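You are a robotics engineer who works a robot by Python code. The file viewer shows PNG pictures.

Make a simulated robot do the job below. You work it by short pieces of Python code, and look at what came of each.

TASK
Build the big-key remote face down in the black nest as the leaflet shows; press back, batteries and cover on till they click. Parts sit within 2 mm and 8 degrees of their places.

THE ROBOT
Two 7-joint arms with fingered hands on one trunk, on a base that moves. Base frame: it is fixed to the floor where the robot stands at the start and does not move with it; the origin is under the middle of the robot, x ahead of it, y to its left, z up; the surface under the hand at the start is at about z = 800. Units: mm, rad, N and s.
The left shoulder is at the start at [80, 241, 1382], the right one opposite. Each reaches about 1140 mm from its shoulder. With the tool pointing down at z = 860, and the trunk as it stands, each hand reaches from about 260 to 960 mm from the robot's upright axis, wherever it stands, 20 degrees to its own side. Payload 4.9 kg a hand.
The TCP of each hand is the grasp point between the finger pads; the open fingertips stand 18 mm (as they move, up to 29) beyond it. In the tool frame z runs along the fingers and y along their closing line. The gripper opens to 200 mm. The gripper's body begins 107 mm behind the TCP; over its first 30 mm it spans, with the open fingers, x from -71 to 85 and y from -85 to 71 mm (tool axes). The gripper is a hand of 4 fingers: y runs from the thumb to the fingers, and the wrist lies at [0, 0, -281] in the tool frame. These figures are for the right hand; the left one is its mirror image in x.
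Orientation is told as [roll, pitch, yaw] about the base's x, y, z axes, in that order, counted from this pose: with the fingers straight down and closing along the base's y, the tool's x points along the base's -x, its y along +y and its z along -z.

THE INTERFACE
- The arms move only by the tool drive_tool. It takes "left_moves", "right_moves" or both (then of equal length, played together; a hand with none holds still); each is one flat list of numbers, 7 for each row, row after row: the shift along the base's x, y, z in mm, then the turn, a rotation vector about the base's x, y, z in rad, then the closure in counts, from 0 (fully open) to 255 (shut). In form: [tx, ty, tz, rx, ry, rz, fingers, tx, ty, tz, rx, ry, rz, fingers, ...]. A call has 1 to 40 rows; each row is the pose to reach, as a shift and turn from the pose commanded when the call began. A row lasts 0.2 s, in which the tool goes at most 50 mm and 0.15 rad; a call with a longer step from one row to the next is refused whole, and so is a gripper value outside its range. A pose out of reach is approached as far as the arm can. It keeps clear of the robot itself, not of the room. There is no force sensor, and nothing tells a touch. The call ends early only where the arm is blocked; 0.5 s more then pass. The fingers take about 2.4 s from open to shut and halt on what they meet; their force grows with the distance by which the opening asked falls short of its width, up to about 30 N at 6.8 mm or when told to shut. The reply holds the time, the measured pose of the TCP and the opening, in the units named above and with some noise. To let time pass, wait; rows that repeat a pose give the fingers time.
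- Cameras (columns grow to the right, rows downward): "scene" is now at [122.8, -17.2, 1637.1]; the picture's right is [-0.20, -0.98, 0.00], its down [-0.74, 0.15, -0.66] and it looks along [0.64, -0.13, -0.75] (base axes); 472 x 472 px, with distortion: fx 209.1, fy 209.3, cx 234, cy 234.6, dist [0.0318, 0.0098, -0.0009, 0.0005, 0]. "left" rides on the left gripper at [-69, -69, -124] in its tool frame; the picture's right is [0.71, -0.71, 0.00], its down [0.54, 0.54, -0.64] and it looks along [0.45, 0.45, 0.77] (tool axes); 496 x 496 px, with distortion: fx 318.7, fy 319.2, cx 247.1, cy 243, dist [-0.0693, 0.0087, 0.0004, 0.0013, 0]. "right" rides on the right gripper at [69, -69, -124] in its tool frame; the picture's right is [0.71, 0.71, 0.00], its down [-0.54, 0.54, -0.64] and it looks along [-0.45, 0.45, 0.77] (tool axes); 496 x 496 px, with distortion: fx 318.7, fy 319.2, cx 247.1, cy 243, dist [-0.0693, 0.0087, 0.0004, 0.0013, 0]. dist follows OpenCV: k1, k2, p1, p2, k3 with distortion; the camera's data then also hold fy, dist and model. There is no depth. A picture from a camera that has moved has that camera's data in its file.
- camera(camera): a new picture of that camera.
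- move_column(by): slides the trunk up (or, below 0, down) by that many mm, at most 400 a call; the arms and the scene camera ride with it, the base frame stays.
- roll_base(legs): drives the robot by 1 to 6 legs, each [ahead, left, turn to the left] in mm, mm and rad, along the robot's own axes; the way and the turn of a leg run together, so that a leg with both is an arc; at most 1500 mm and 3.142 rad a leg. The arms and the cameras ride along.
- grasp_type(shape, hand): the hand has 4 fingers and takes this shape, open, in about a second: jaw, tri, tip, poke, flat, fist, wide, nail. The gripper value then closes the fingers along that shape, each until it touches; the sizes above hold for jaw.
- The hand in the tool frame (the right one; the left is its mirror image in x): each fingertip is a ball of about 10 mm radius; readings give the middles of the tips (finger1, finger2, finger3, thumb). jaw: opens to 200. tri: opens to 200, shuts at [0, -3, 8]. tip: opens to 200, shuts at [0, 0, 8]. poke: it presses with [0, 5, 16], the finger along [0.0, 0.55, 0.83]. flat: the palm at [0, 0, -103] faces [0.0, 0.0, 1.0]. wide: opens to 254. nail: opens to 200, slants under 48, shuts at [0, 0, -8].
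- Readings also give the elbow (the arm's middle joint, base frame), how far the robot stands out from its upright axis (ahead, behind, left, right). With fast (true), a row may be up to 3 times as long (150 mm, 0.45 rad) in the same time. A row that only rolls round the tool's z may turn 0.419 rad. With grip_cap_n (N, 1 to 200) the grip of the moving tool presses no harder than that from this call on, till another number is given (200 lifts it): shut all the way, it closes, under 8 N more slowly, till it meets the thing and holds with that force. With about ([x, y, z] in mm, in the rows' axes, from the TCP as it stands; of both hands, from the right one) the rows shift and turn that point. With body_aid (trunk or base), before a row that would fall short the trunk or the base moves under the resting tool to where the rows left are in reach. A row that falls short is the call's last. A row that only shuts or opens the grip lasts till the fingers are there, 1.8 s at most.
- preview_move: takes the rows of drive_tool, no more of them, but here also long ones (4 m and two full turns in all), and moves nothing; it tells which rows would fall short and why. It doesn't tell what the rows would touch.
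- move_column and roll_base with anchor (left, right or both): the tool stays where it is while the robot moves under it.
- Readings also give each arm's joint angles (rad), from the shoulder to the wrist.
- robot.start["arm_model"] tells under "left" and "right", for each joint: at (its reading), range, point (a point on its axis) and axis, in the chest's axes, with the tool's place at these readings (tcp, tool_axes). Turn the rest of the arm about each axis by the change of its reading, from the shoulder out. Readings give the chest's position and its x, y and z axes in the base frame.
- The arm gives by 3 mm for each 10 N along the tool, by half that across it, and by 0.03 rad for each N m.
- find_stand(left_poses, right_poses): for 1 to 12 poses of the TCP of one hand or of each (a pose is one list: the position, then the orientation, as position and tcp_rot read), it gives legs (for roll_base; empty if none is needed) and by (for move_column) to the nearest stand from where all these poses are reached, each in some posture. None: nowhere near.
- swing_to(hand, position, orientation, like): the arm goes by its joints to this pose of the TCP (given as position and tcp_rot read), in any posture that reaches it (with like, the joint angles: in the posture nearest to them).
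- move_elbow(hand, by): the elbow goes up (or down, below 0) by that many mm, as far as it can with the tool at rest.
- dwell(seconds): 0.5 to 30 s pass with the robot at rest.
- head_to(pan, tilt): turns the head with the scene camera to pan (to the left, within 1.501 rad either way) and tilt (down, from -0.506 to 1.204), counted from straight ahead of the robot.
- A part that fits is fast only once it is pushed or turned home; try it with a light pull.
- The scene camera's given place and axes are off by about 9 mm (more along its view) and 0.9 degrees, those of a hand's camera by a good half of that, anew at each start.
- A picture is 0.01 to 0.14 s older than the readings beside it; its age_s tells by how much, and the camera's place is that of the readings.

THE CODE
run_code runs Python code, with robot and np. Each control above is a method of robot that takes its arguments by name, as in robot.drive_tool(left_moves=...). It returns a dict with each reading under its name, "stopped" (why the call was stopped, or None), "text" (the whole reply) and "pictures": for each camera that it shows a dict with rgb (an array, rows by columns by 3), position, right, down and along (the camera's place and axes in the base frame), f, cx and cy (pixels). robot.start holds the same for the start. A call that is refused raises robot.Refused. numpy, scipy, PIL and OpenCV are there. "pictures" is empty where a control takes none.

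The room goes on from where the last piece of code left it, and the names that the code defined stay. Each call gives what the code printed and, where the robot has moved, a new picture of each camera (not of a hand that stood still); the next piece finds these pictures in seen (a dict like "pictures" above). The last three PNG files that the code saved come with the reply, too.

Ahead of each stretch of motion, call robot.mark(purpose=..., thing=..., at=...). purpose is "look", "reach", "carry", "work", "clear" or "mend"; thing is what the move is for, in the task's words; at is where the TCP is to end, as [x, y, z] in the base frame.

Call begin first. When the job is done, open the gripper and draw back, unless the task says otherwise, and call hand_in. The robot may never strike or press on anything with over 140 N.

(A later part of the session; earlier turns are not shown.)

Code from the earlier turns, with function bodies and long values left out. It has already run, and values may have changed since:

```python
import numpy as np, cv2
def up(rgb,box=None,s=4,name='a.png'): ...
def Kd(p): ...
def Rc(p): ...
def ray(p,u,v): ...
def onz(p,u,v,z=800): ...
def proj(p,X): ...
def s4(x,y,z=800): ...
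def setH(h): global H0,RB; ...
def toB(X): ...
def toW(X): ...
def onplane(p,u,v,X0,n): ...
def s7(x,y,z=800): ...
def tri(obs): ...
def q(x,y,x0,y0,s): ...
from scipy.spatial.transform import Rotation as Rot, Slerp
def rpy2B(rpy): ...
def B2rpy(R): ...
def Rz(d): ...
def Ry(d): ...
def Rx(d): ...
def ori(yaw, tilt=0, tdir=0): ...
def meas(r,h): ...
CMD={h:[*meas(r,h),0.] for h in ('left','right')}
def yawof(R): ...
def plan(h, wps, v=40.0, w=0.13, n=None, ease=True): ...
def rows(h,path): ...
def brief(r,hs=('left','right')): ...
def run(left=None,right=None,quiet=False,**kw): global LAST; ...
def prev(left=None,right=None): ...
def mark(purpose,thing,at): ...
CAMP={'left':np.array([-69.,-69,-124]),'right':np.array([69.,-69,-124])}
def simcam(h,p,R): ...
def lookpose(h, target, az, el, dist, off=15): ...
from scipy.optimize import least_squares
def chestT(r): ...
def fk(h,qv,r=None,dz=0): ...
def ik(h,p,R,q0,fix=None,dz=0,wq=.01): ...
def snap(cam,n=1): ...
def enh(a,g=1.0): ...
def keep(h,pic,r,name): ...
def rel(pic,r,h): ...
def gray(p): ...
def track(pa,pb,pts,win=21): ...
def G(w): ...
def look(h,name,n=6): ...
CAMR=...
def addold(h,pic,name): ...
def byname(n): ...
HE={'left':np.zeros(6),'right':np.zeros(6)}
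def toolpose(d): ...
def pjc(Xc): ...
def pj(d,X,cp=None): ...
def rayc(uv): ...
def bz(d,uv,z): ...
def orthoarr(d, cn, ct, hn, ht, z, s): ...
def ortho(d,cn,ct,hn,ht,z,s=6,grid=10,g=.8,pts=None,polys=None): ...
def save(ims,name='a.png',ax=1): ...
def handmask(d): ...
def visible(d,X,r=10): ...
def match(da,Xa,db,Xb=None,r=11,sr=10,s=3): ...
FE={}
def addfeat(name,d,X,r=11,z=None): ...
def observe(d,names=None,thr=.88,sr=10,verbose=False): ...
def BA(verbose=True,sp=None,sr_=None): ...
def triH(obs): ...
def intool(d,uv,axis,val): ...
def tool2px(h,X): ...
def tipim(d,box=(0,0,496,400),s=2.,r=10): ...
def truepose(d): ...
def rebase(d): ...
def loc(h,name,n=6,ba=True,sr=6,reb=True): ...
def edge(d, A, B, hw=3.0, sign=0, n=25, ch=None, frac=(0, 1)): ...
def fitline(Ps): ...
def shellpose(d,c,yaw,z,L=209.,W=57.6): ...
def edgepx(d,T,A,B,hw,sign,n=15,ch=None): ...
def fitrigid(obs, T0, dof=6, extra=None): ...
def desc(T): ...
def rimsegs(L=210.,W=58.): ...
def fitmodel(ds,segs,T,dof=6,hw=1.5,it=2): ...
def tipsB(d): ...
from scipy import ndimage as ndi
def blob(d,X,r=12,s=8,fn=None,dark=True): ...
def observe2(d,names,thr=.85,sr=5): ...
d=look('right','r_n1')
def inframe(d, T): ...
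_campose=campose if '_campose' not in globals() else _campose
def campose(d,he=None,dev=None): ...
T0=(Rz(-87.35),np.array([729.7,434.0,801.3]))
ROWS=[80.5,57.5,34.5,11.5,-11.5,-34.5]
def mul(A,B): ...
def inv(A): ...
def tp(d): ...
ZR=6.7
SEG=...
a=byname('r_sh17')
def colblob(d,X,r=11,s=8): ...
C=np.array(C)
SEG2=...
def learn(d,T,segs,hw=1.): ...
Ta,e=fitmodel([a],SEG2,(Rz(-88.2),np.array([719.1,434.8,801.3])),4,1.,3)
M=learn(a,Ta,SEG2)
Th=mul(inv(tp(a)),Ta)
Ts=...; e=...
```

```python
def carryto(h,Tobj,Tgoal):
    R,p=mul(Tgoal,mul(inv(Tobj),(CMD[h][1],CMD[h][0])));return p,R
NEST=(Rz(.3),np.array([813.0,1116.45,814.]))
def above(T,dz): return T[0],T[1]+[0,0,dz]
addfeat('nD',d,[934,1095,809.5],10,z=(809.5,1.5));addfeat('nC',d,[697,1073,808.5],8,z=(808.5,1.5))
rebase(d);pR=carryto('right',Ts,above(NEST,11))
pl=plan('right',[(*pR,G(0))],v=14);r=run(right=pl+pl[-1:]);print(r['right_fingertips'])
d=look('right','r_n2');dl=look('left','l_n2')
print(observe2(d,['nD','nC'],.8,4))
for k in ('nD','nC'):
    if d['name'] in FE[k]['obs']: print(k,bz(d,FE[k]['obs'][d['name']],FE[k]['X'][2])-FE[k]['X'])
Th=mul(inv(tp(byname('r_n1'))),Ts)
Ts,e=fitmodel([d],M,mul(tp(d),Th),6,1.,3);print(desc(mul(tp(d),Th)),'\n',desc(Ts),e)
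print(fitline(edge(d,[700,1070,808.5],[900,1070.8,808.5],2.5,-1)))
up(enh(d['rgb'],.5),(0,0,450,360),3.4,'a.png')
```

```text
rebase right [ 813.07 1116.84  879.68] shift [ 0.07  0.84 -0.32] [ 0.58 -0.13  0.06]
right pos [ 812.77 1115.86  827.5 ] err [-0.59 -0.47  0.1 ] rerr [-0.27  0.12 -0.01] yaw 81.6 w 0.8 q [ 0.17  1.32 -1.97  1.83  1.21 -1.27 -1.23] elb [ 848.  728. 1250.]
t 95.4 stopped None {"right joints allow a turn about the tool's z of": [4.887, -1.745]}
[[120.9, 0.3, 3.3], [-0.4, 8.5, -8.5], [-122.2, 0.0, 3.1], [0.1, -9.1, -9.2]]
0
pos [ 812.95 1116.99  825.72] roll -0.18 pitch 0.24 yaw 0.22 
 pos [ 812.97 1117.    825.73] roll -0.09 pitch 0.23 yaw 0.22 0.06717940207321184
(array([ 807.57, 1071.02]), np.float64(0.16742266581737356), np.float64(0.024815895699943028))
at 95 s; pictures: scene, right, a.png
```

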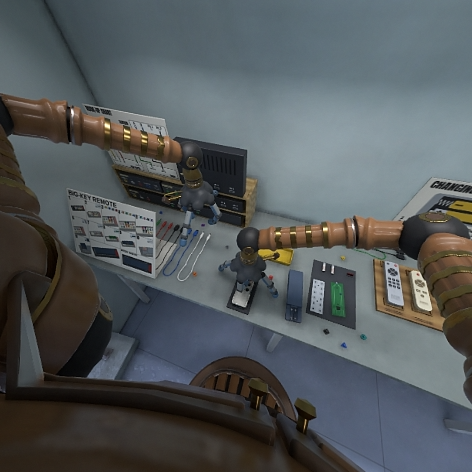

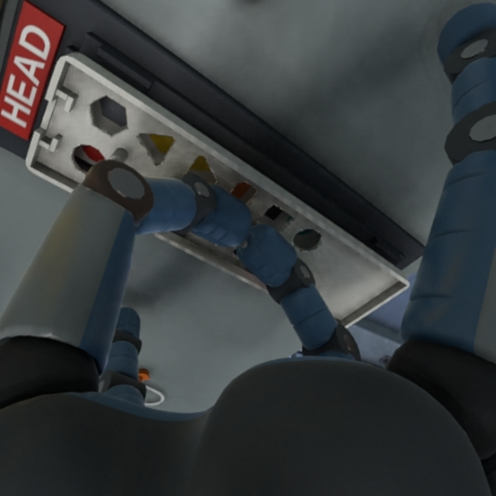

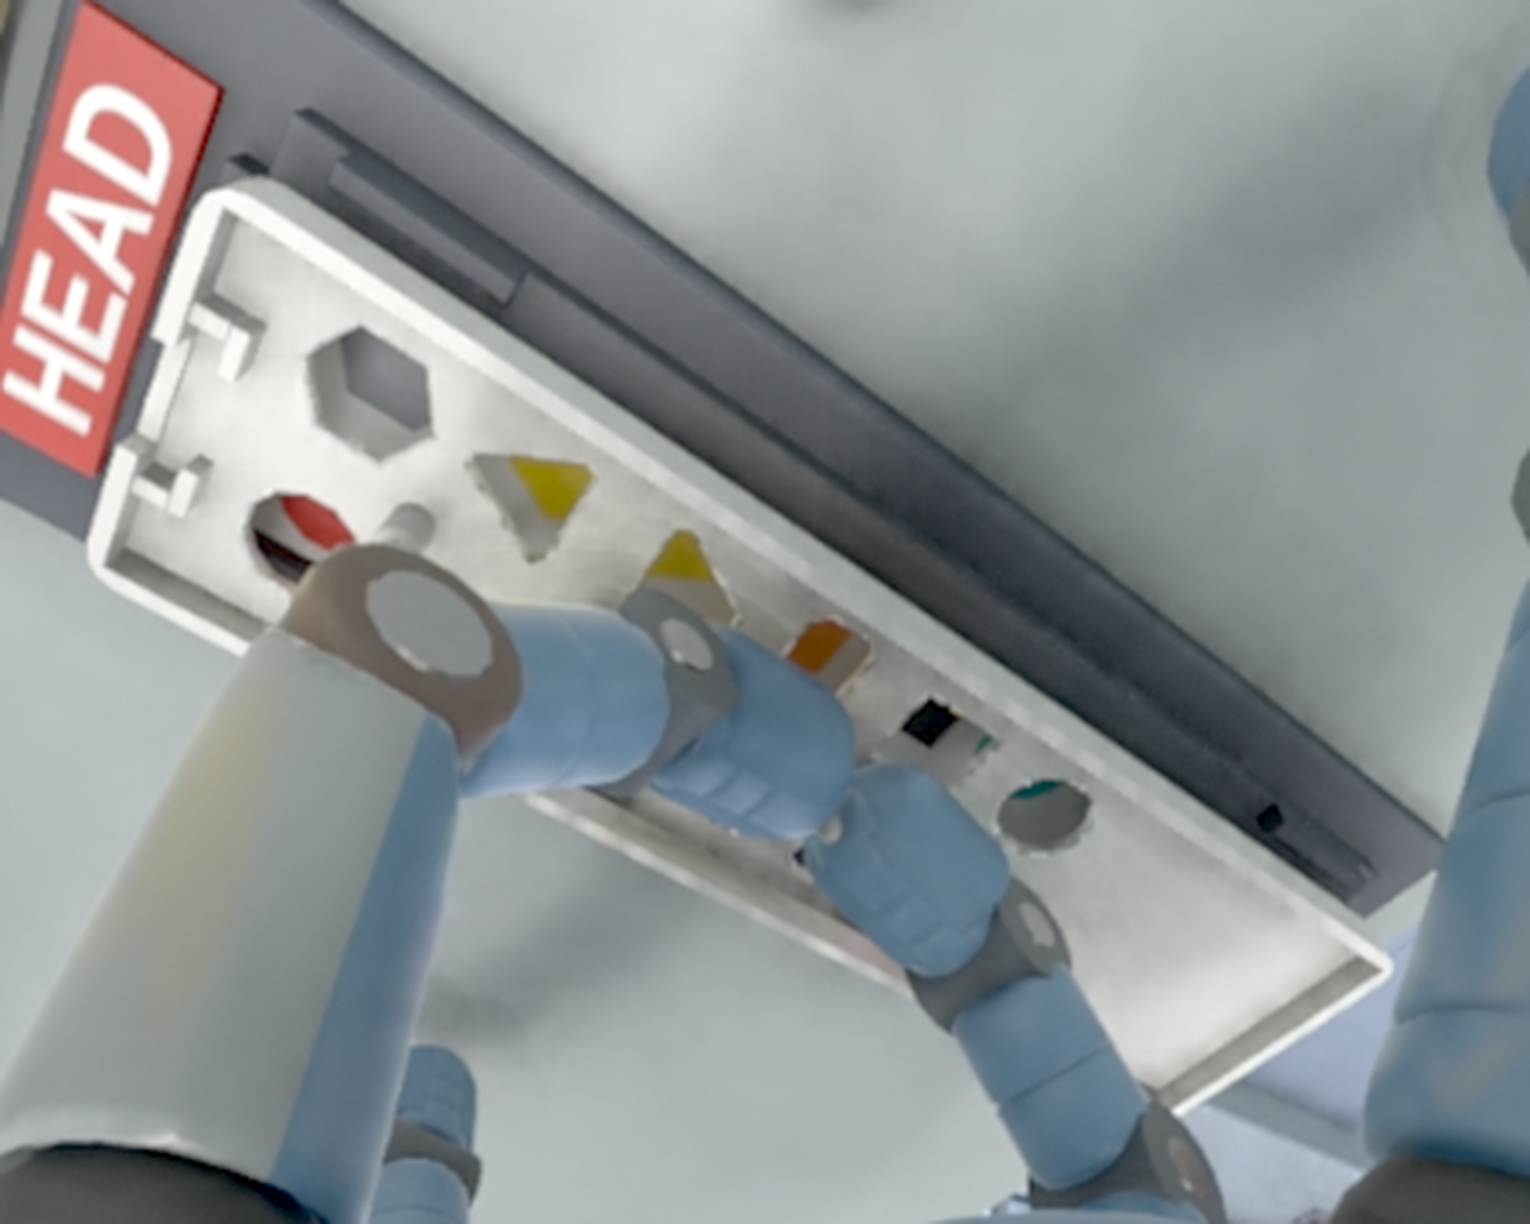

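```python
RED=(1,-.5,-.5);o=[]
for nm in ('r_n1','r_n2'):
    dd=byname(nm);a_=fitline(edge(dd,[925.5,1090,809.5],[925.5,1112,809.5],2,-1,ch=RED));b_=fitline(edge(dd,[927,1087,809.5],[934,1087,809.5],2,1,ch=RED));o.append((a_[0][0],b_[0][1]));print(a_,b_)
dn=np.array(o[1])-o[0];print(dn)
N2=(Rz(.2),np.array([813.0+dn[0],1116.45+(dn[1]+.78)/2,814.]));print(desc(N2))
rebase(d);Tcur=Ts
path=[(*carryto('right',Tcur,above(N2,z)),G(0)) for z in (10,7.5,5,2.5,.5,-.5,-.5)]
r=run(right=path);print(r['right_fingertips'])
d=look('right','r_n3')
Th=mul(inv(tp(byname('r_n2'))),Ts)
Ts,e=fitmodel([d],M,mul(tp(d),Th),6,1.,3);print(desc(mul(tp(d),Th)),'\n',desc(Ts),e)
print(fitline(edge(d,[700,1070,808.5],[900,1070.8,808.5],2.5,-1)),fitline(edge(d,[925.5,1090,809.5],[925.5,1112,809.5],2,-1,ch=RED)))
up(enh(d['rgb'],.5),(0,0,450,360),3.4,'a.png')
```

```text
(array([ 925.2, 1101. ]), np.float64(90.10406111220878), np.float64(0.01504014752132469)) (array([ 929.99, 1086.87]), np.float64(0.31563261660490044), np.float64(0.017773906984747366))
(array([ 925.81, 1101.  ]), np.float64(89.93843687660046), np.float64(0.019593831961119346)) (array([ 930.5 , 1087.96]), np.float64(0.8024180374279156), np.float64(0.014450546422955861))
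[0.61 1.09]
pos [ 813.61 1117.39  814.  ] roll 0.00 pitch 0.00 yaw 0.20
rebase right [ 813.32 1116.88  828.12] shift [-0.04  0.54  0.72] [-0.19  0.24 -0.08]
right pos [ 812.91 1117.41  817.5 ] err [-1.04  0.15  1.6 ] rerr [-0.17  0.11  0.15] yaw 81.7 w 0.9 q [ 0.16  1.31 -1.98  1.8   1.2  -1.25 -1.24] elb [ 846.  728. 1241.]
t 97.3 stopped None {"right joints allow a turn about the tool's z of": [5.061, -1.745]}
[[120.9, 0.3, 3.3], [-0.4, 8.5, -8.5], [-122.2, 0.0, 3.1], [-0.1, -8.5, -9.0]]
pos [ 812.83 1117.94  813.79] roll 0.01 pitch 0.26 yaw 0.33 
 pos [ 813.15 1117.87  814.97] roll 0.06 pitch 0.01 yaw 0.32 0.05922069645504776
(array([ 820.37, 1070.96]), np.float64(0.29946091245637474), np.float64(0.018419547344595468)) (array([ 925.18, 1101.  ]), np.float64(90.28355261878062), np.float64(0.020752903019078412))
at 97 s; pictures: scene, right, a.png
```

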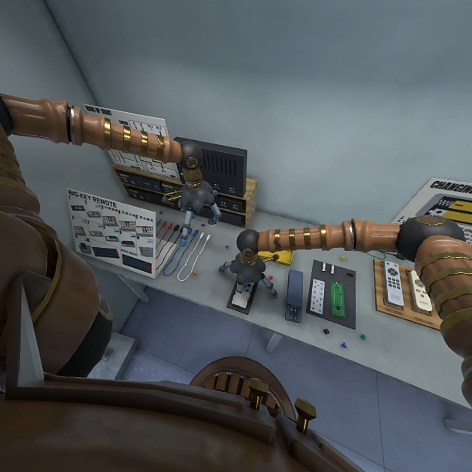

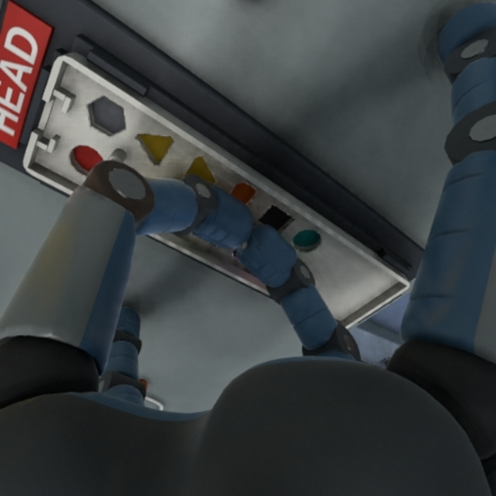

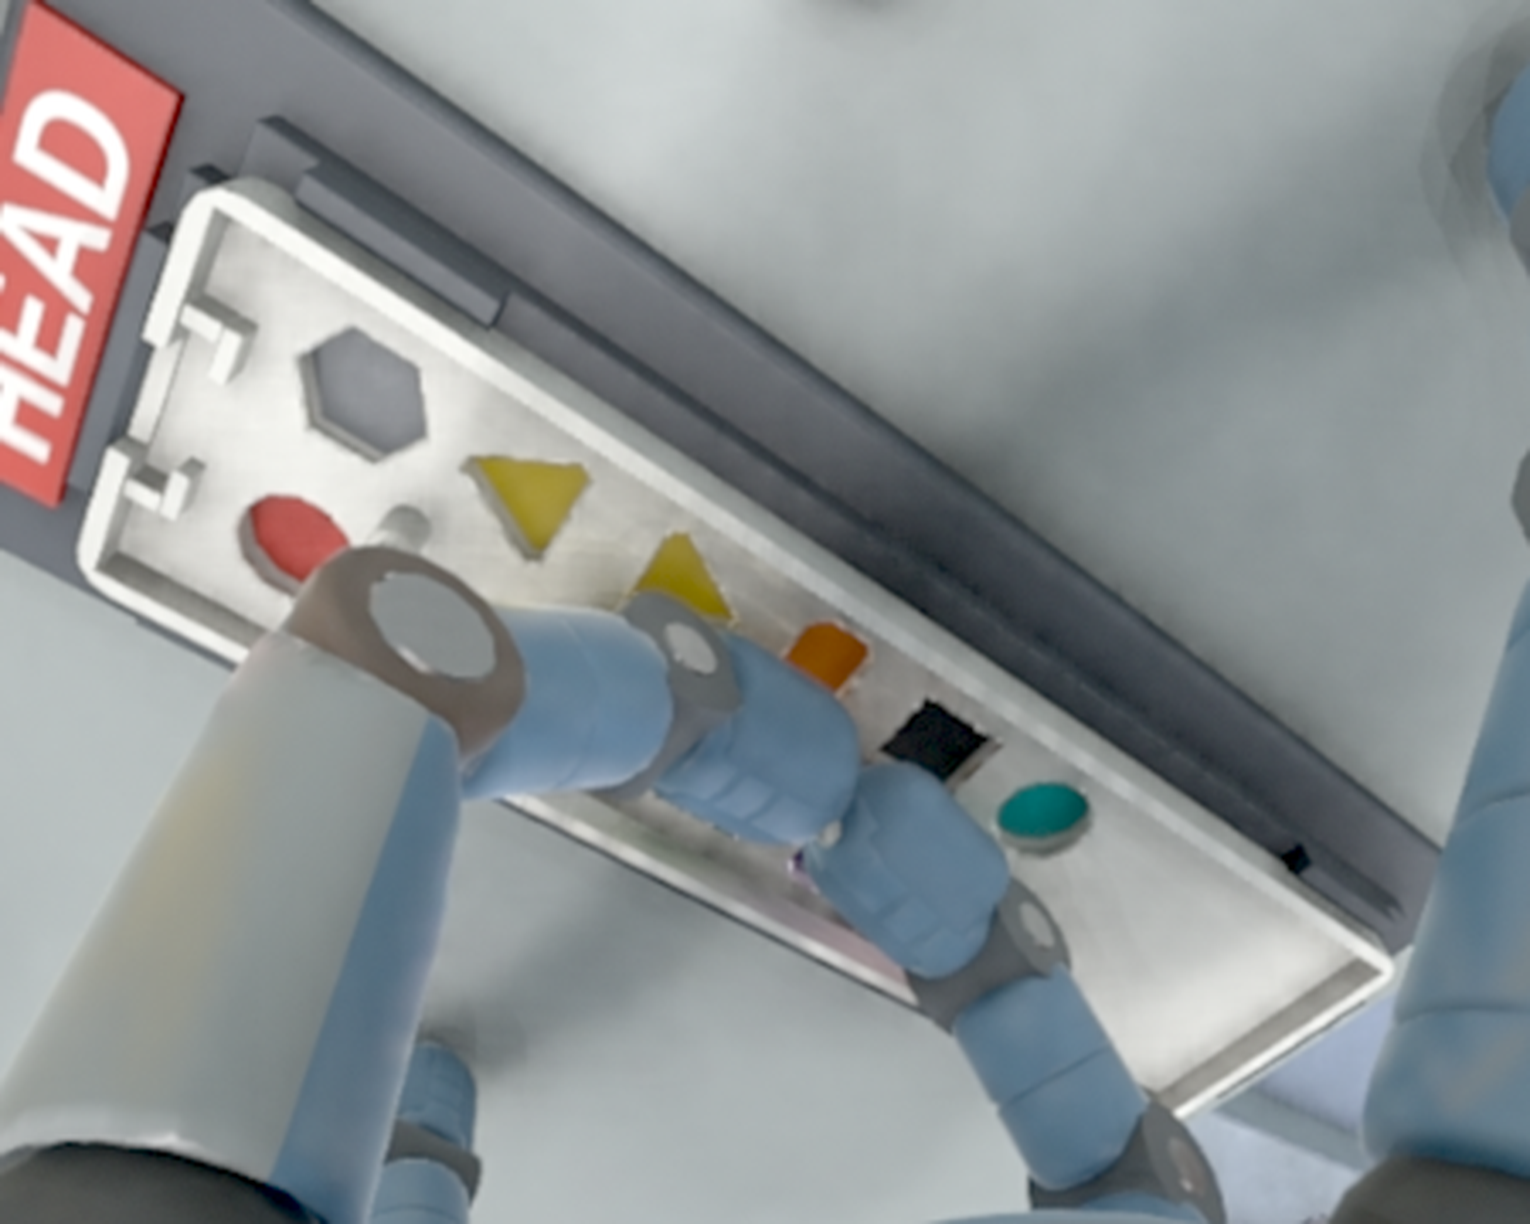

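```python
SHELL=Ts
rebase(d);p0,R0=CMD['right'][0].copy(),CMD['right'][1]
mark('clear','front shell',p0+[0,0,30])
r=run(right=[(p0,R0,G(16)),(p0+[0,0,3],R0,G(16)),(p0+[0,0,12],R0,G(16))],grip_cap_n=10,quiet=True)
mark('reach','red key',[881,1020,810])
pl=plan('right',[((816,1112,852),ori(78),G(20)),((881,1020,848),ori(25),G(24))],v=22)
r=run(right=pl+pl[-1:]);print(r['right_fingertips'])
d=look('right','r_red1');dl=look('left','l_n4')
up(enh(d['rgb'],.7),(0,0,496,400),3,'a.png')
up(enh(dl['rgb'],.7),(0,110,260,340),5,'b.png')
```

```text
rebase right [ 813.18 1117.82  816.19] shift [-0.76  0.56  0.29] [0.01 0.26 0.13]
right pos [ 880.38 1018.32  847.5 ] err [-0.62 -1.68 -0.5 ] rerr [-0.43  0.24 -0.05] yaw 24.9 w 23.4 q [ 0.42  1.28 -1.9   1.85  1.19 -1.36 -0.48] elb [ 820.  622. 1235.]
t 101.9 stopped None {"right joints allow a turn about the tool's z of": [4.014, -2.618]}
[[145.6, -0.5, -13.1], [0.1, 20.8, -8.1], [-145.9, 0.7, -12.6], [-0.3, -22.3, -7.9]]
at 102 s; pictures: scene, right, a.png, b.png
```

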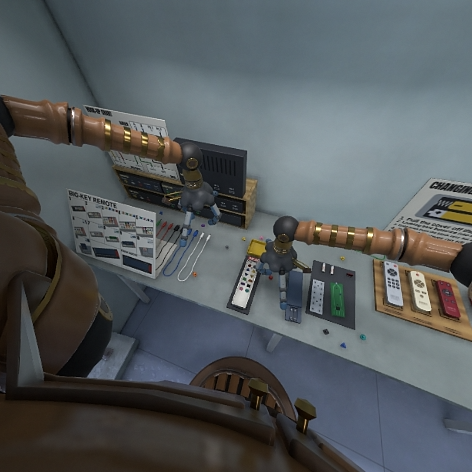

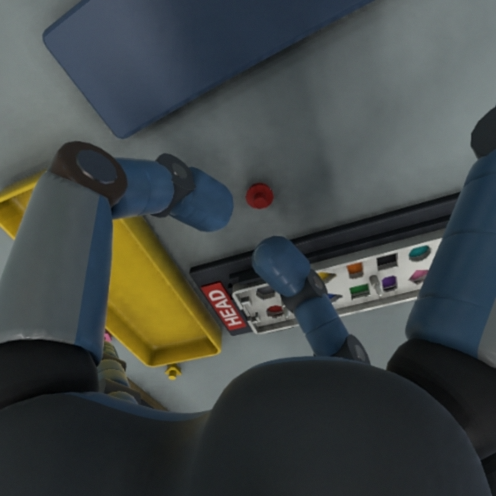

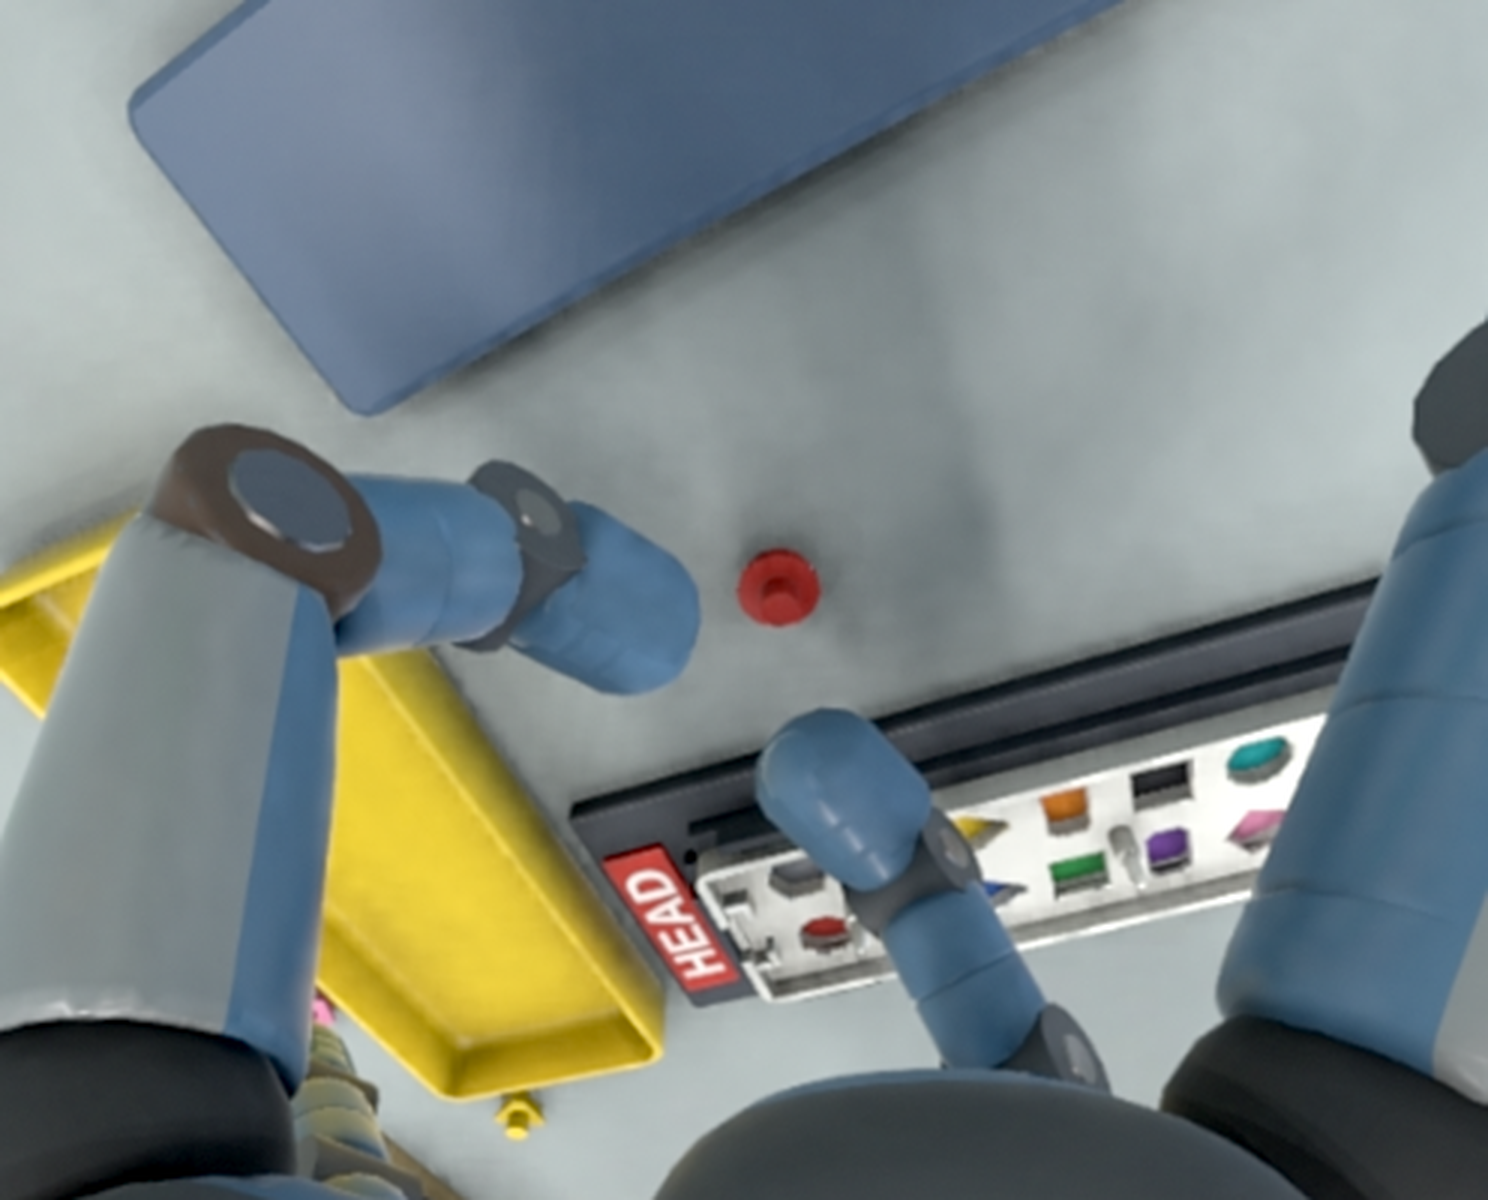

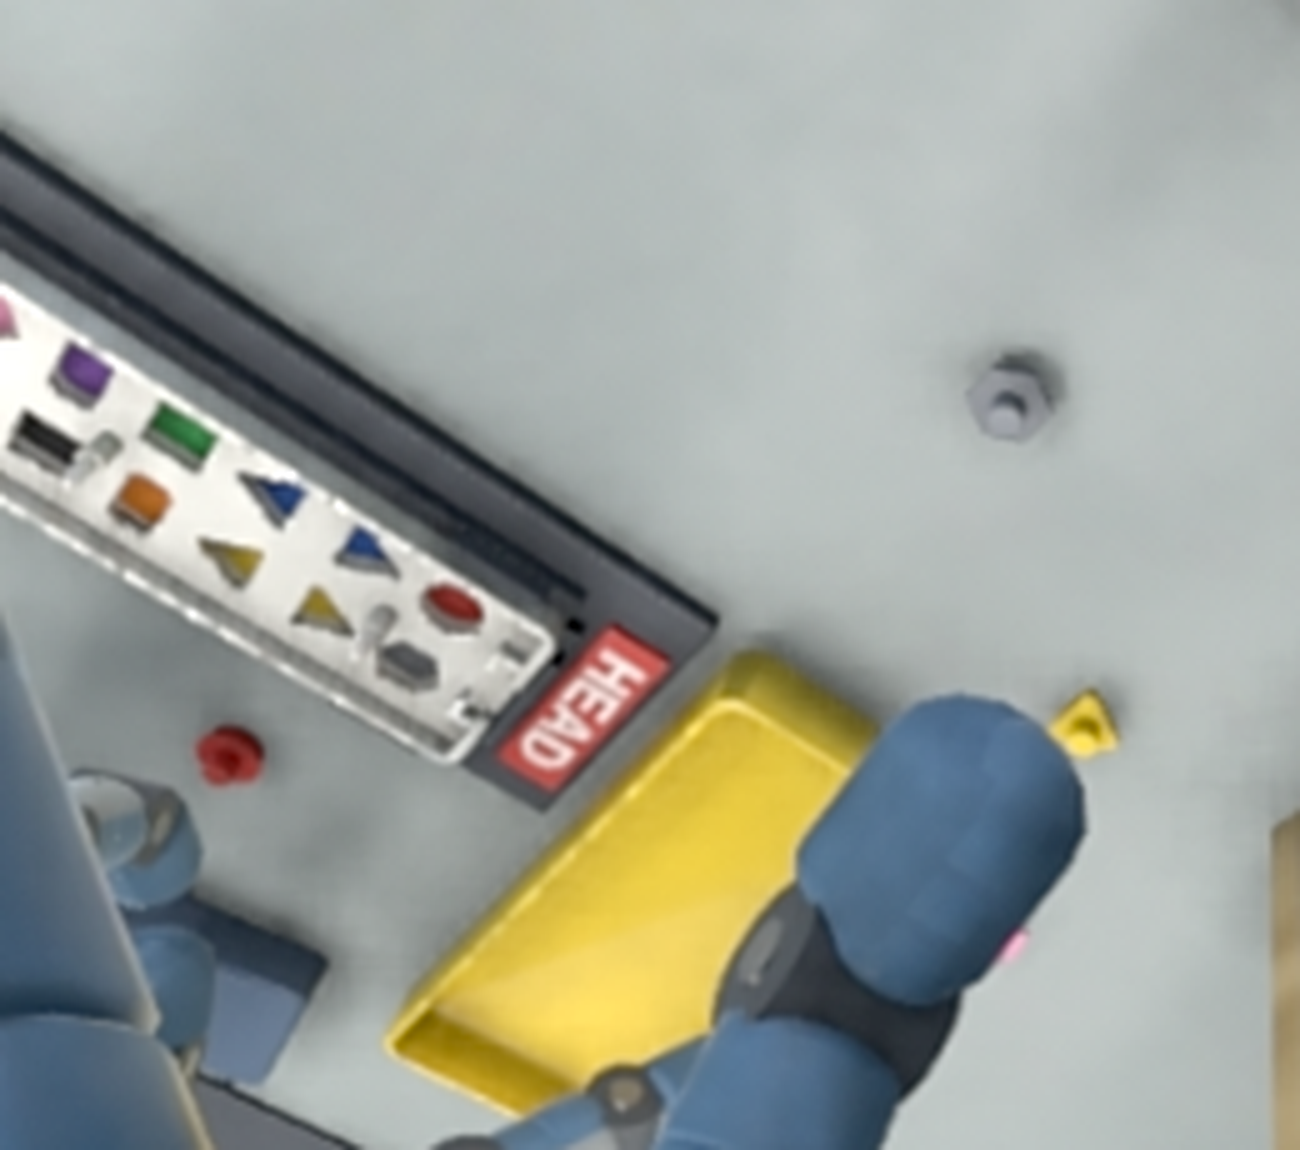

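```python
for dd in (d,dl): print(observe2(dd,['head','nD'],.8,5))
BA(3)
def zoom(d,X,r=20,s=14,polys=None,g=.75):
    u=pj(d,X);x0,y0=int(u[0])-r,int(u[1])-r
    im=np.asarray(d['rgb'],np.float32);Mx=np.array([[1/s,0,x0+.5/s-.5],[0,1/s,y0+.5/s-.5]])
    z=cv2.warpAffine(im,Mx,(2*r*s,2*r*s),flags=cv2.INTER_CUBIC|cv2.WARP_INVERSE_MAP);z=np.ascontiguousarray((np.clip(z/np.percentile(z,99.8),0,1)**g*255).astype(np.uint8))
    for pl_ in polys or []:
        q_=(pj(d,pl_)-[x0,y0]+.5)*s-.5;cv2.polylines(z,[np.round(q_*16).astype(np.int32)],True,(0,255,255),1,16,4)
    return z
def circ(c,r,z,n=24): a=np.arange(n)*2*np.pi/n;return np.c_[c[0]+r*np.cos(a),c[1]+r*np.sin(a),np.full(n,z)]
X,e=triH([(d,(259.3,195.3)),(dl,(45.7,260.2))]);print('flange',X,e)
X2,e=triH([(d,(259.3,201.3)),(dl,(44.3,264))]);print('stem top',X2,e)
pol=[circ(X,8.8,X[2]),circ(X,3.5,X[2]),circ(X,3.5,X[2]+6),circ(X,7.2,799.5)]
save([np.concatenate([zoom(d,X),zoom(dl,X),zoom(d,[1036,1200,806])],1),np.concatenate([zoom(d,X,polys=pol),zoom(dl,X,polys=pol),zoom(byname('r_n1'),[776,1342,806])],1)],'a.png',0)
```

```text
2
2
cost 57 n 210 med px 0.08
left [ 2.87  3.06  0.01  0.07 -0.51  0.12] +- [1.34 1.62 1.27 0.18 0.17 0.11]
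right [  3.91  -1.43 -10.1   -0.05   0.16  -0.16] +- [0.51 0.54 0.59 0.08 0.08 0.08]
r_n1 7 0.06 [-0.27 -0.14  0.25 -0.    0.   -0.  ] [-0.78 -1.22  0.74 -0.13  0.08  0.07]
r_red1 2 0.05 [ 0.04 -0.21 -0.23 -0.01  0.   -0.  ] [-0.5  -0.7   1.96 -0.1   0.02  0.  ]
l_n4 2 0.16 [ 0.26  0.03  0.02  0.   -0.01  0.01] [ 0.41 -2.06 -1.44 -0.    0.   -0.01]
flange [ 872.65 1027.7   803.65] [0.46 0.46]
stem top [ 873.49 1027.92  810.32] [0.07 0.07]
at 102 s; pictures: a.png
```

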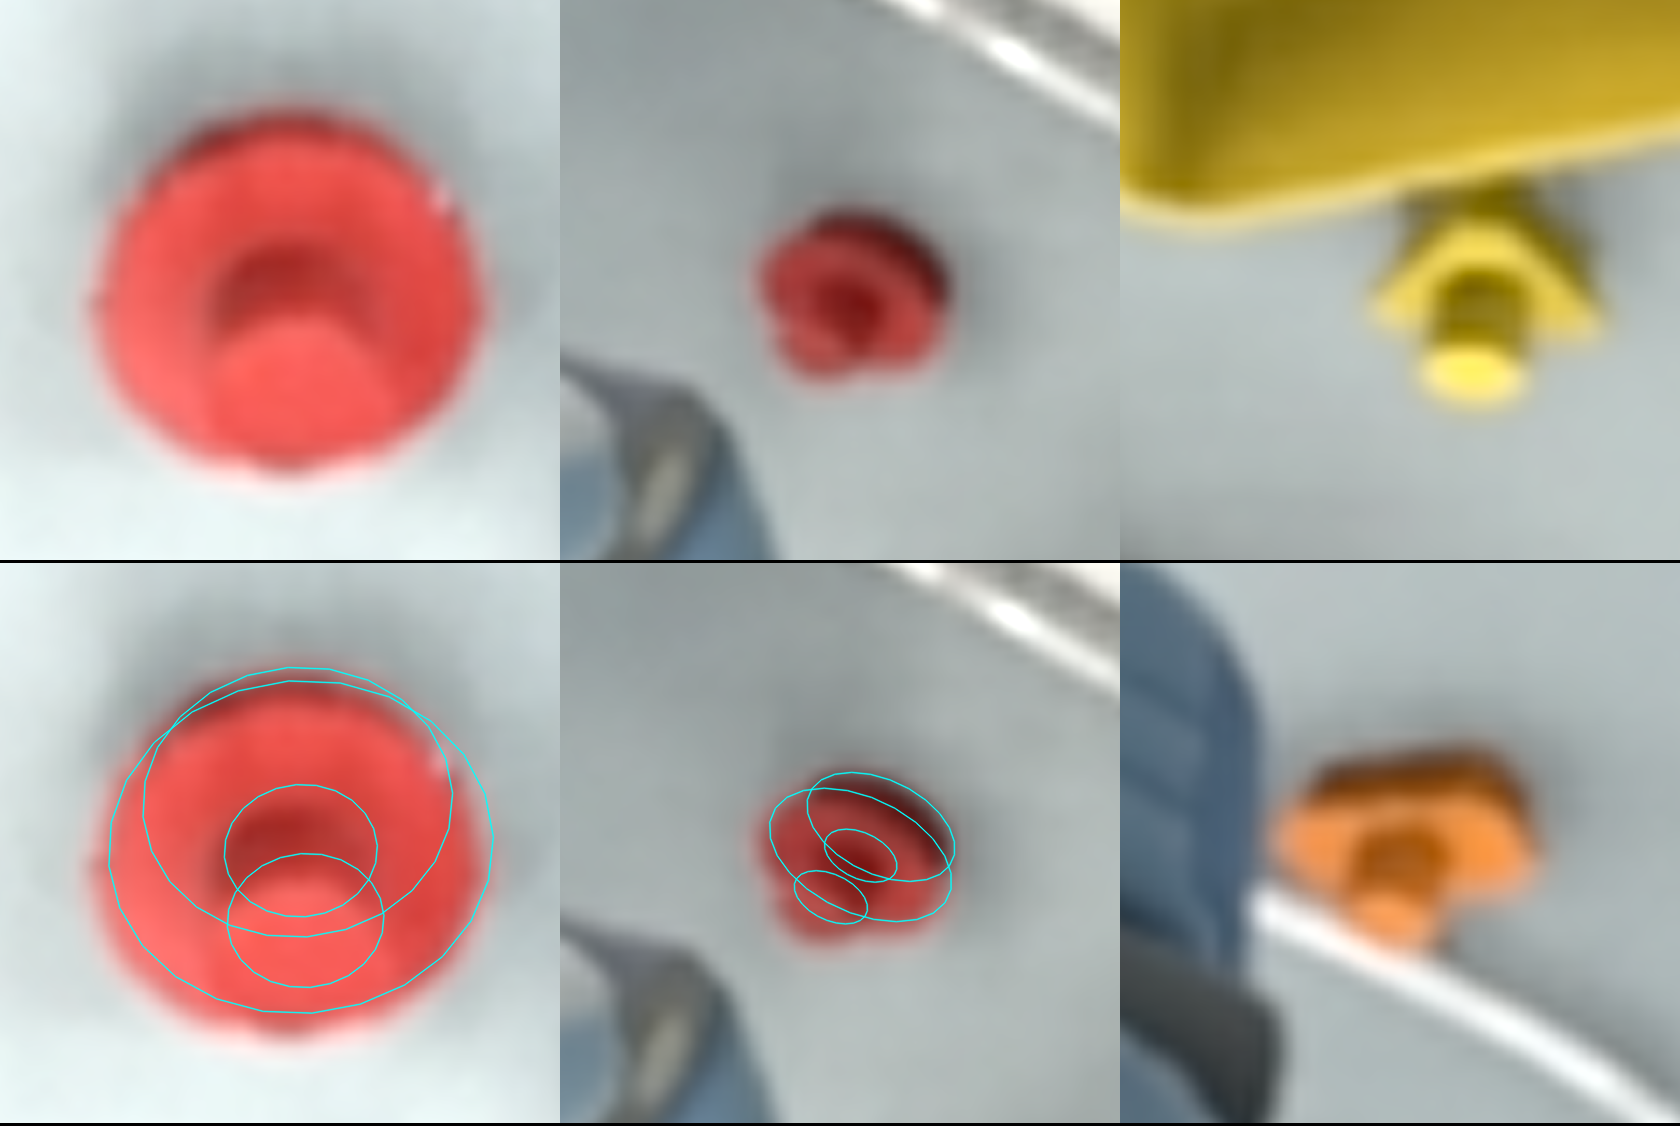

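```python
SH={'circ':[(15+30*k,7.75) for k in range(12)],'hex':[(30+60*k,7.7) for k in range(6)],
    'tri':[(0,9.1),(60,5.55),(120,9.1),(180,5.55),(240,9.1),(300,5.55)],'sq':[(90*k,7.2) for k in range(4)],
    'obl':[(0,5.4),(45,8.5),(90,9.1),(135,8.5),(180,5.4),(225,8.5),(270,9.1),(315,8.5)],'pent':[(36+72*k,7.4) for k in range(5)]}
SYM={'circ':30,'hex':60,'tri':120,'sq':90,'obl':180,'pent':72}
def poly(sh,off=0):
    L=SH[sh];o=[]
    for (a,d1),(b,d2) in zip(L,L[1:]+L[:1]):
        a,b=np.radians([a,b]);o.append(np.linalg.solve([[np.cos(a),np.sin(a)],[np.cos(b),np.sin(b)]],[d1+off,d2+off]))
    return np.array(o)
KD=dict(hf=5.8,tf=1.2,hs=6.5,rs=4.,of=1.,oc=-.5)   # flange top height, flange thickness, stem height, stem radius, offsets; key origin = flange top centre
def keyparts(sh,kd):
    z=lambda Pp,v:np.c_[Pp,np.full(len(Pp),v)]
    c=poly(sh,kd['oc']);f=poly(sh,kd['of']);s=circ((0,0),kd['rs'],0,16)[:,:2]
    return [np.vstack([z(c,-kd['hf']),z(c,-kd['tf'])]),np.vstack([z(f,-kd['tf']),z(f,0)]),z(f,0),np.vstack([z(s,0),z(s,kd['hs'])]),z(s,kd['hs'])]
def cover(uv,gx,gy,soft=.5):
    hull=cv2.convexHull(uv.astype(np.float32),returnPoints=False)[:,0];Pp=uv[hull];E=np.roll(Pp,-1,0)-Pp;Ln=np.linalg.norm(E,axis=1);k=Ln>1e-6;Pp=Pp[k];E=E[k]/Ln[k,None]
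    N=np.c_[E[:,1],-E[:,0]];N*=np.sign(((Pp-Pp.mean(0))*N).sum(1))[:,None]
    sd=((gx[...,None]-Pp[:,0])*N[:,0]+(gy[...,None]-Pp[:,1])*N[:,1]).max(-1)
    return np.clip(.5-sd/(2*soft),0,1)
class KV:
    def __init__(s,d,X,mask=None,rad=15,sig=.55,bg=None):
        s.d=d;s.cp=campose(d);u=pj(d,X);px=319/((np.array(X)-s.cp[0])@s.cp[1][:,2]);r=int(rad*px)+2;s.r=r
        x0,y0=max(int(u[0])-r,0),max(int(u[1])-r,0);x1,y1=min(int(u[0])+r+1,496),min(int(u[1])+r+1,496)
        s.im=np.asarray(d['rgb'],float)[y0:y1,x0:x1];s.gy,s.gx=np.mgrid[y0:y1,x0:x1].astype(float);s.u=u;s.sig=sig
        s.w=np.ones(s.gx.shape) if mask is None else mask[y0:y1,x0:x1].astype(float)
        s.xx=(s.gx-u[0])/r;s.yy=(s.gy-u[1])/r
    def render(s,parts,T):
        rem=np.ones(s.gx.shape);Ls=[]
        for Pp in parts[::-1]:
            c=cover(pj(s.d,Pp@T[0].T+T[1],s.cp),s.gx,s.gy);a=np.clip(c-(1-rem),0,None) if len(Ls) in(1,3) else c*rem;a=np.minimum(a,rem);Ls.append(a);rem=rem-a
        ao=cv2.GaussianBlur(c,(0,0),s.r*.16);B=[]
        for i,a in enumerate(Ls):
            B.append(a)
            if i in (1,2,4): B+=[a*s.xx*.5,a*s.yy*.5]
        B+=[rem,rem*s.xx,rem*s.yy,rem*ao,rem*ao*s.yy,rem*s.xx*s.xx,rem*s.yy*s.yy]
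        B=np.stack([cv2.GaussianBlur(b,(0,0),s.sig,borderType=cv2.BORDER_REPLICATE) for b in B],-1).reshape(-1,len(B))
        w=s.w.ravel()[:,None];A=B*w;co=np.linalg.solve(A.T@A+.02*np.eye(A.shape[1]),A.T@(s.im.reshape(-1,3)*w))
        s.fit=(B@co).reshape(s.im.shape);return ((s.fit-s.im)*s.w[...,None]).ravel()
def fitkey(kvs,sh,X,yaws=None,free=(0,1,5),R0=None,kd=None,prior=None):
    parts=keyparts(sh,kd or KD);best=None;free=list(free)
    for y in ([None] if R0 is not None else (yaws if yaws is not None else np.arange(0,SYM[sh],SYM[sh]/4 if sh!='circ' else 15))):
        Rb=R0 if R0 is not None else Rz(y)
        def T(v):
            x=np.zeros(6);x[free]=v;return Rot.from_rotvec(x[3:]*.1).as_matrix()@Rb,np.array(X,float)+x[:3]
        f=lambda v:np.concatenate([k.render(parts,T(v)) for k in kvs]+([] if prior is None else [v*np.array(prior)]))
        s=least_squares(lambda v:f(v-10),np.zeros(len(free))+10,diff_step=2e-3,loss='soft_l1',f_scale=8,max_nfev=25)
        if best is None or s.cost<best[0]: best=(s.cost,T(s.x-10),np.sqrt(np.mean(s.fun**2)))
    for k in kvs: k.render(parts,best[1])
    return best[1],best[2]
def keypolys(sh,T,kd=None):
    kd=kd or KD;z=lambda Pp,v:np.c_[Pp,np.full(len(Pp),v)]
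    return [x@T[0].T+T[1] for x in (z(poly(sh,kd['of']),0),circ((0,0),kd['rs'],kd['hs']),z(poly(sh,kd['oc']),-kd['hf']))]
ZT=799.5
sets=[('circ',[KV(d,[873.3,1027.8,805]),KV(dl,[873.3,1027.8,805])],[873.3,1027.8]),('hex',[KV(dl,[958.6,1263,805]),KV(byname('l_p1'),[958.6,1263,805])],[958.6,1263])]
import time
for sh,kvs,c in sets:
    t0=time.time();T,e=fitkey(kvs,sh,[*c,805.3],free=(0,1,2,5));print(desc(T),e,time.time()-t0)
    ks=['hf','hs','rs','of','oc']
    def f(v):
        kd=dict(KD);kd.update({k:KD[k]+v[4+i]-10 for i,k in enumerate(ks)});TT=(Rz((v[3]-10)*5)@T[0],T[1]+v[:3]-10)
        return np.concatenate([k.render(keyparts(sh,kd),TT) for k in kvs])
    s=least_squares(f,np.zeros(9)+10,diff_step=2e-3,loss='soft_l1',f_scale=8,max_nfev=30);print(T[1]+s.x[:3]-10,{k:round(KD[k]+s.x[4+i]-10,2) for i,k in enumerate(ks)},np.sqrt(np.mean(s.fun**2)));f(s.x)
save([cv2.resize(np.clip(np.vstack([k.im,k.fit])*1.6,0,255),(400,800),interpolation=cv2.INTER_CUBIC).clip(0,255) for _,kvs,_ in sets for k in kvs],'a.png')
```

```text
pos [ 873.1  1027.39  805.92] roll 0.00 pitch 0.00 yaw 12.33 5.209061788732601 5.43773341178894
[ 873.16 1027.55  806.03] {'hf': np.float64(4.9), 'hs': np.float64(6.35), 'rs': np.float64(3.98), 'of': np.float64(0.71), 'oc': np.float64(0.1)} 5.137041280394603
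pos [ 958.74 1263.27  804.89] roll 0.00 pitch 0.00 yaw -14.64 5.594161115992772 10.737558126449585
[ 958.76 1262.74  802.49] {'hf': np.float64(6.51), 'hs': np.float64(7.89), 'rs': np.float64(3.26), 'of': np.float64(0.24), 'oc': np.float64(0.56)} 5.1106235602009065
at 102 s; pictures: a.png
```

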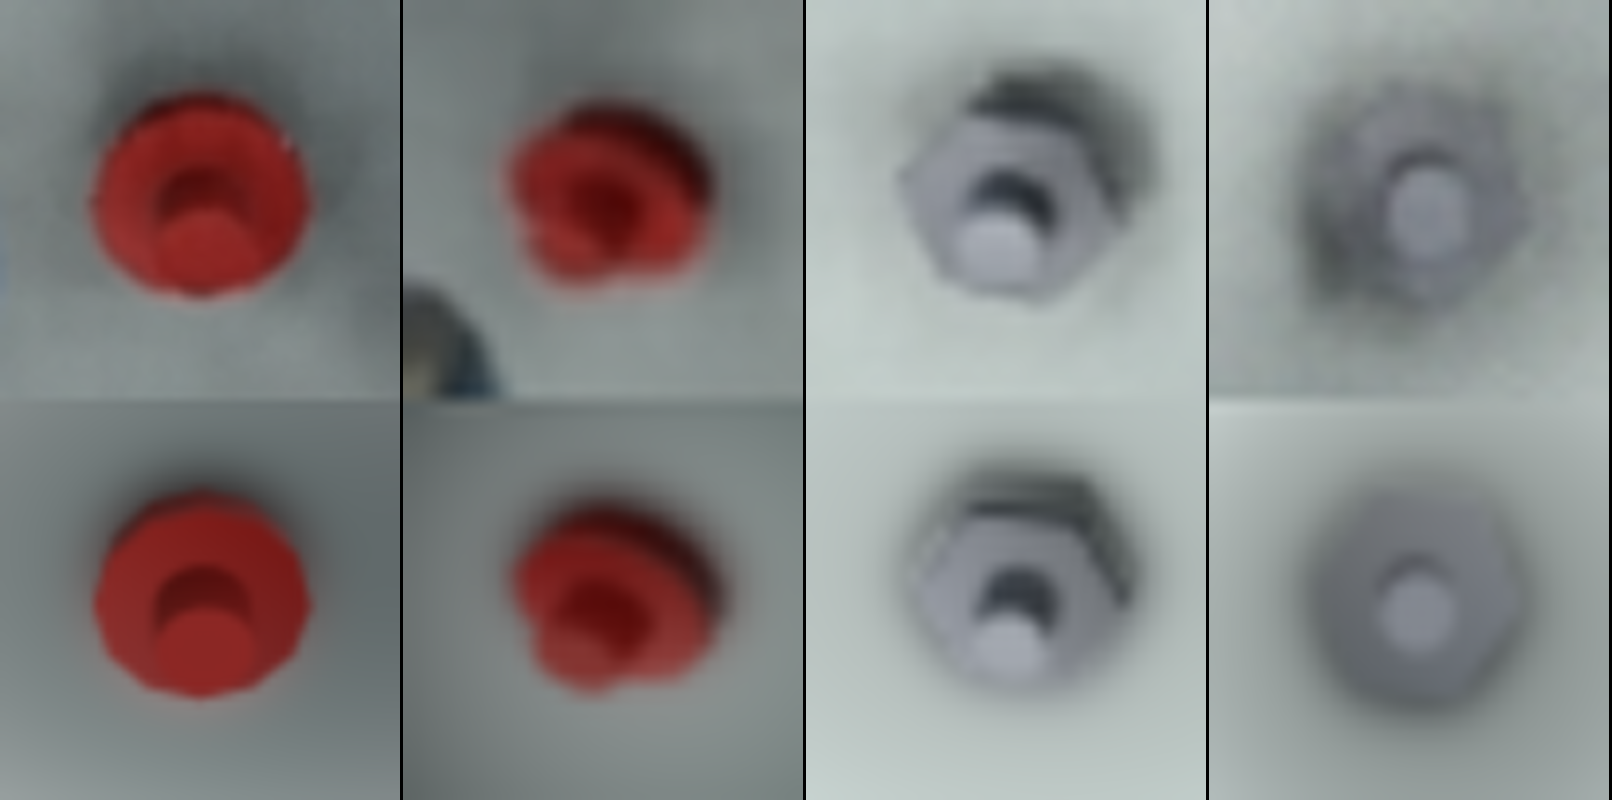

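```python
KD.update(hf=6.,hs=6.4,rs=4.,of=.8,oc=-.4)
def fingermask(d,r=13.,grow=0):
    # 1 where the picture shows neither pinch finger (blue skin or dark joints near the tips)
    im=cv2.GaussianBlur(np.asarray(d['rgb'],np.float32),(0,0),.6);m=np.zeros((496,496),np.uint8);h=d['h']
    for t in d['tips'][[1,3]]:
        sg=np.sign(t[1])
        for s in np.linspace(0,1,10):
            Xt=t+s*np.array([0,sg*26,-18.]);u=tool2px(h,Xt);dep=(Xt-CAMP[h]-HE[h][:3])@CAMR[h][:,2]
            cv2.circle(m,(int(u[0]*16),int(u[1]*16)),int(16*319*(r+2*min(1,s*3))/dep),1,-1,8,4)
    return m
rebase(d);K=np.array([873.15,1027.5,806.]);R1=ori(25)
pl=plan('right',[((*K[:2],816),R1,G(18))],v=10)
r=run(right=pl+pl[-1:]);print(r['right_fingertips'])
d=look('right','r_red2')
kv=KV(d,K,1-fingermask(d,11));T,e=fitkey([kv],'circ',K,yaws=[12],free=(0,1));print(desc(T),e,'tool',truepose(d)[0])
save([zoom(d,K,45,9,keypolys('circ',T)),cv2.resize(np.clip(np.vstack([kv.im*kv.w[...,None],kv.fit])*1.6,0,255),(400,800),interpolation=cv2.INTER_CUBIC).clip(0,255)],'a.png')
```

```text
rebase right [ 880.93 1018.81  845.31] shift [-0.07 -1.19 -2.69] [-0.34  0.22 -0.06]
right pos [ 872.8  1028.01  818.4 ] err [-0.35  0.51  2.4 ] rerr [-0.32 -0.27 -0.11] yaw 24.9 w 17.9 q [ 0.4   1.23 -1.93  1.82  1.14 -1.33 -0.47] elb [ 816.  632. 1216.]
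t 103.8 stopped None {"right joints allow a turn about the tool's z of": [4.189, -2.618]}
[[144.1, 0.6, -11.2], [-0.4, 18.8, -8.4], [-143.7, -0.6, -11.5], [0.4, -18.8, -8.2]]
pos [ 874.18 1027.73  806.  ] roll 0.00 pitch 0.00 yaw 12.00 6.24188983135814 tool [ 874.36 1027.5   818.33]
at 104 s; pictures: scene, right, a.png
```

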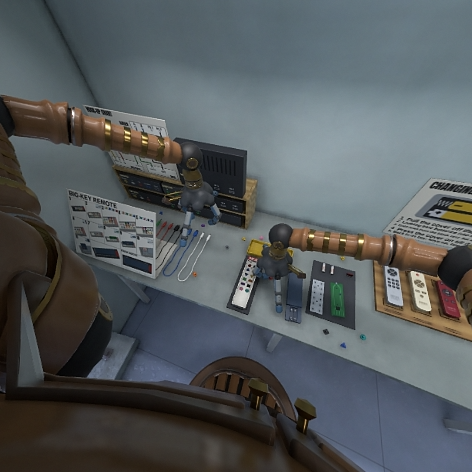

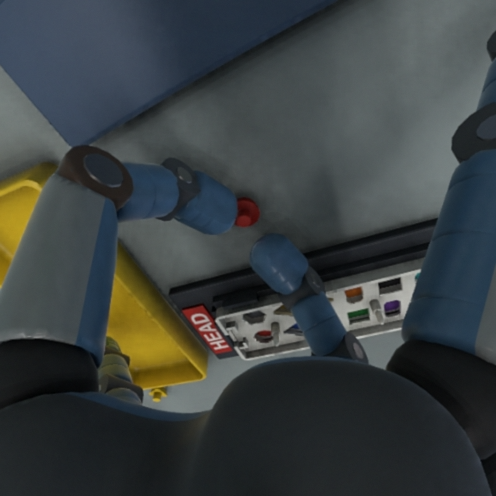

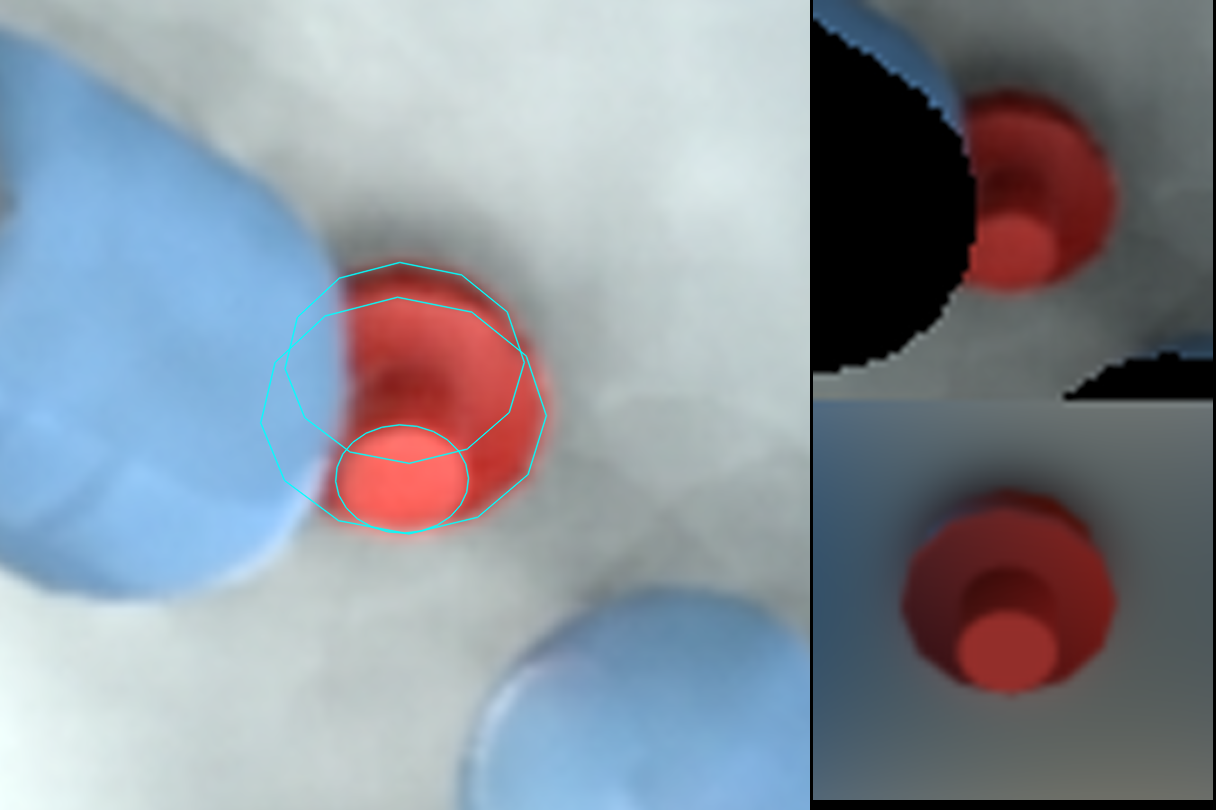

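```python
def fuse(d):
    # without landmarks: mean of the camera's pose and the TCP reading
    p,R=toolpose(d);d['dev']=np.r_[(d['p']-[0,0,.9]-p)/2,Rot.from_matrix(d['R']@R.T).as_rotvec()*.35]
fuse(d);kv=KV(d,K,1-fingermask(d,12));T,e=fitkey([kv],'circ',K,yaws=[12],free=(0,1));print(desc(T));rebase(d)
pg=np.array([*T[1][:2],0])
r=run(right=[(pg+[0,0,z],R1,G(w)) for z,w in ((814.5,18),(811.5,18),(810.2,18),(810.2,18),(810.2,0),(810.2,0),(810.2,0))],grip_cap_n=5);print(r['right_fingertips'])
d=look('right','r_red3');fuse(d);print(truepose(d)[0]);print(tipsB(d))
save([zoom(d,K,45,9,keypolys('circ',T))],'a.png')
```

```text
pos [ 873.29 1027.63  806.  ] roll 0.00 pitch 0.00 yaw 12.00
rebase right [ 873.58 1027.75  817.92] shift [0.43 0.25 1.92] [-0.31 -0.24 -0.04]
right pos [ 873.16 1028.83  811.8 ] err [-0.13  1.2   1.6 ] rerr [-0.05  0.1   0.  ] yaw 25.0 w 1.2 q [ 0.4   1.23 -1.94  1.81  1.14 -1.31 -0.47] elb [ 816.  632. 1214.]
t 106.5 stopped None {"right joints allow a turn about the tool's z of": [4.189, -2.618]}
[[130.6, -0.1, -1.3], [0.6, 9.9, -7.9], [-132.1, 0.3, -1.6], [-0.1, -9.7, -8.1]]
[ 873.55 1028.78  811.16]
[[ 755.29  973.37  812.47]
 [ 868.82 1037.48  819.07]
 [ 993.09 1084.99  812.75]
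 [ 877.76 1020.02  819.25]]
at 106 s; pictures: scene, right, a.png
```

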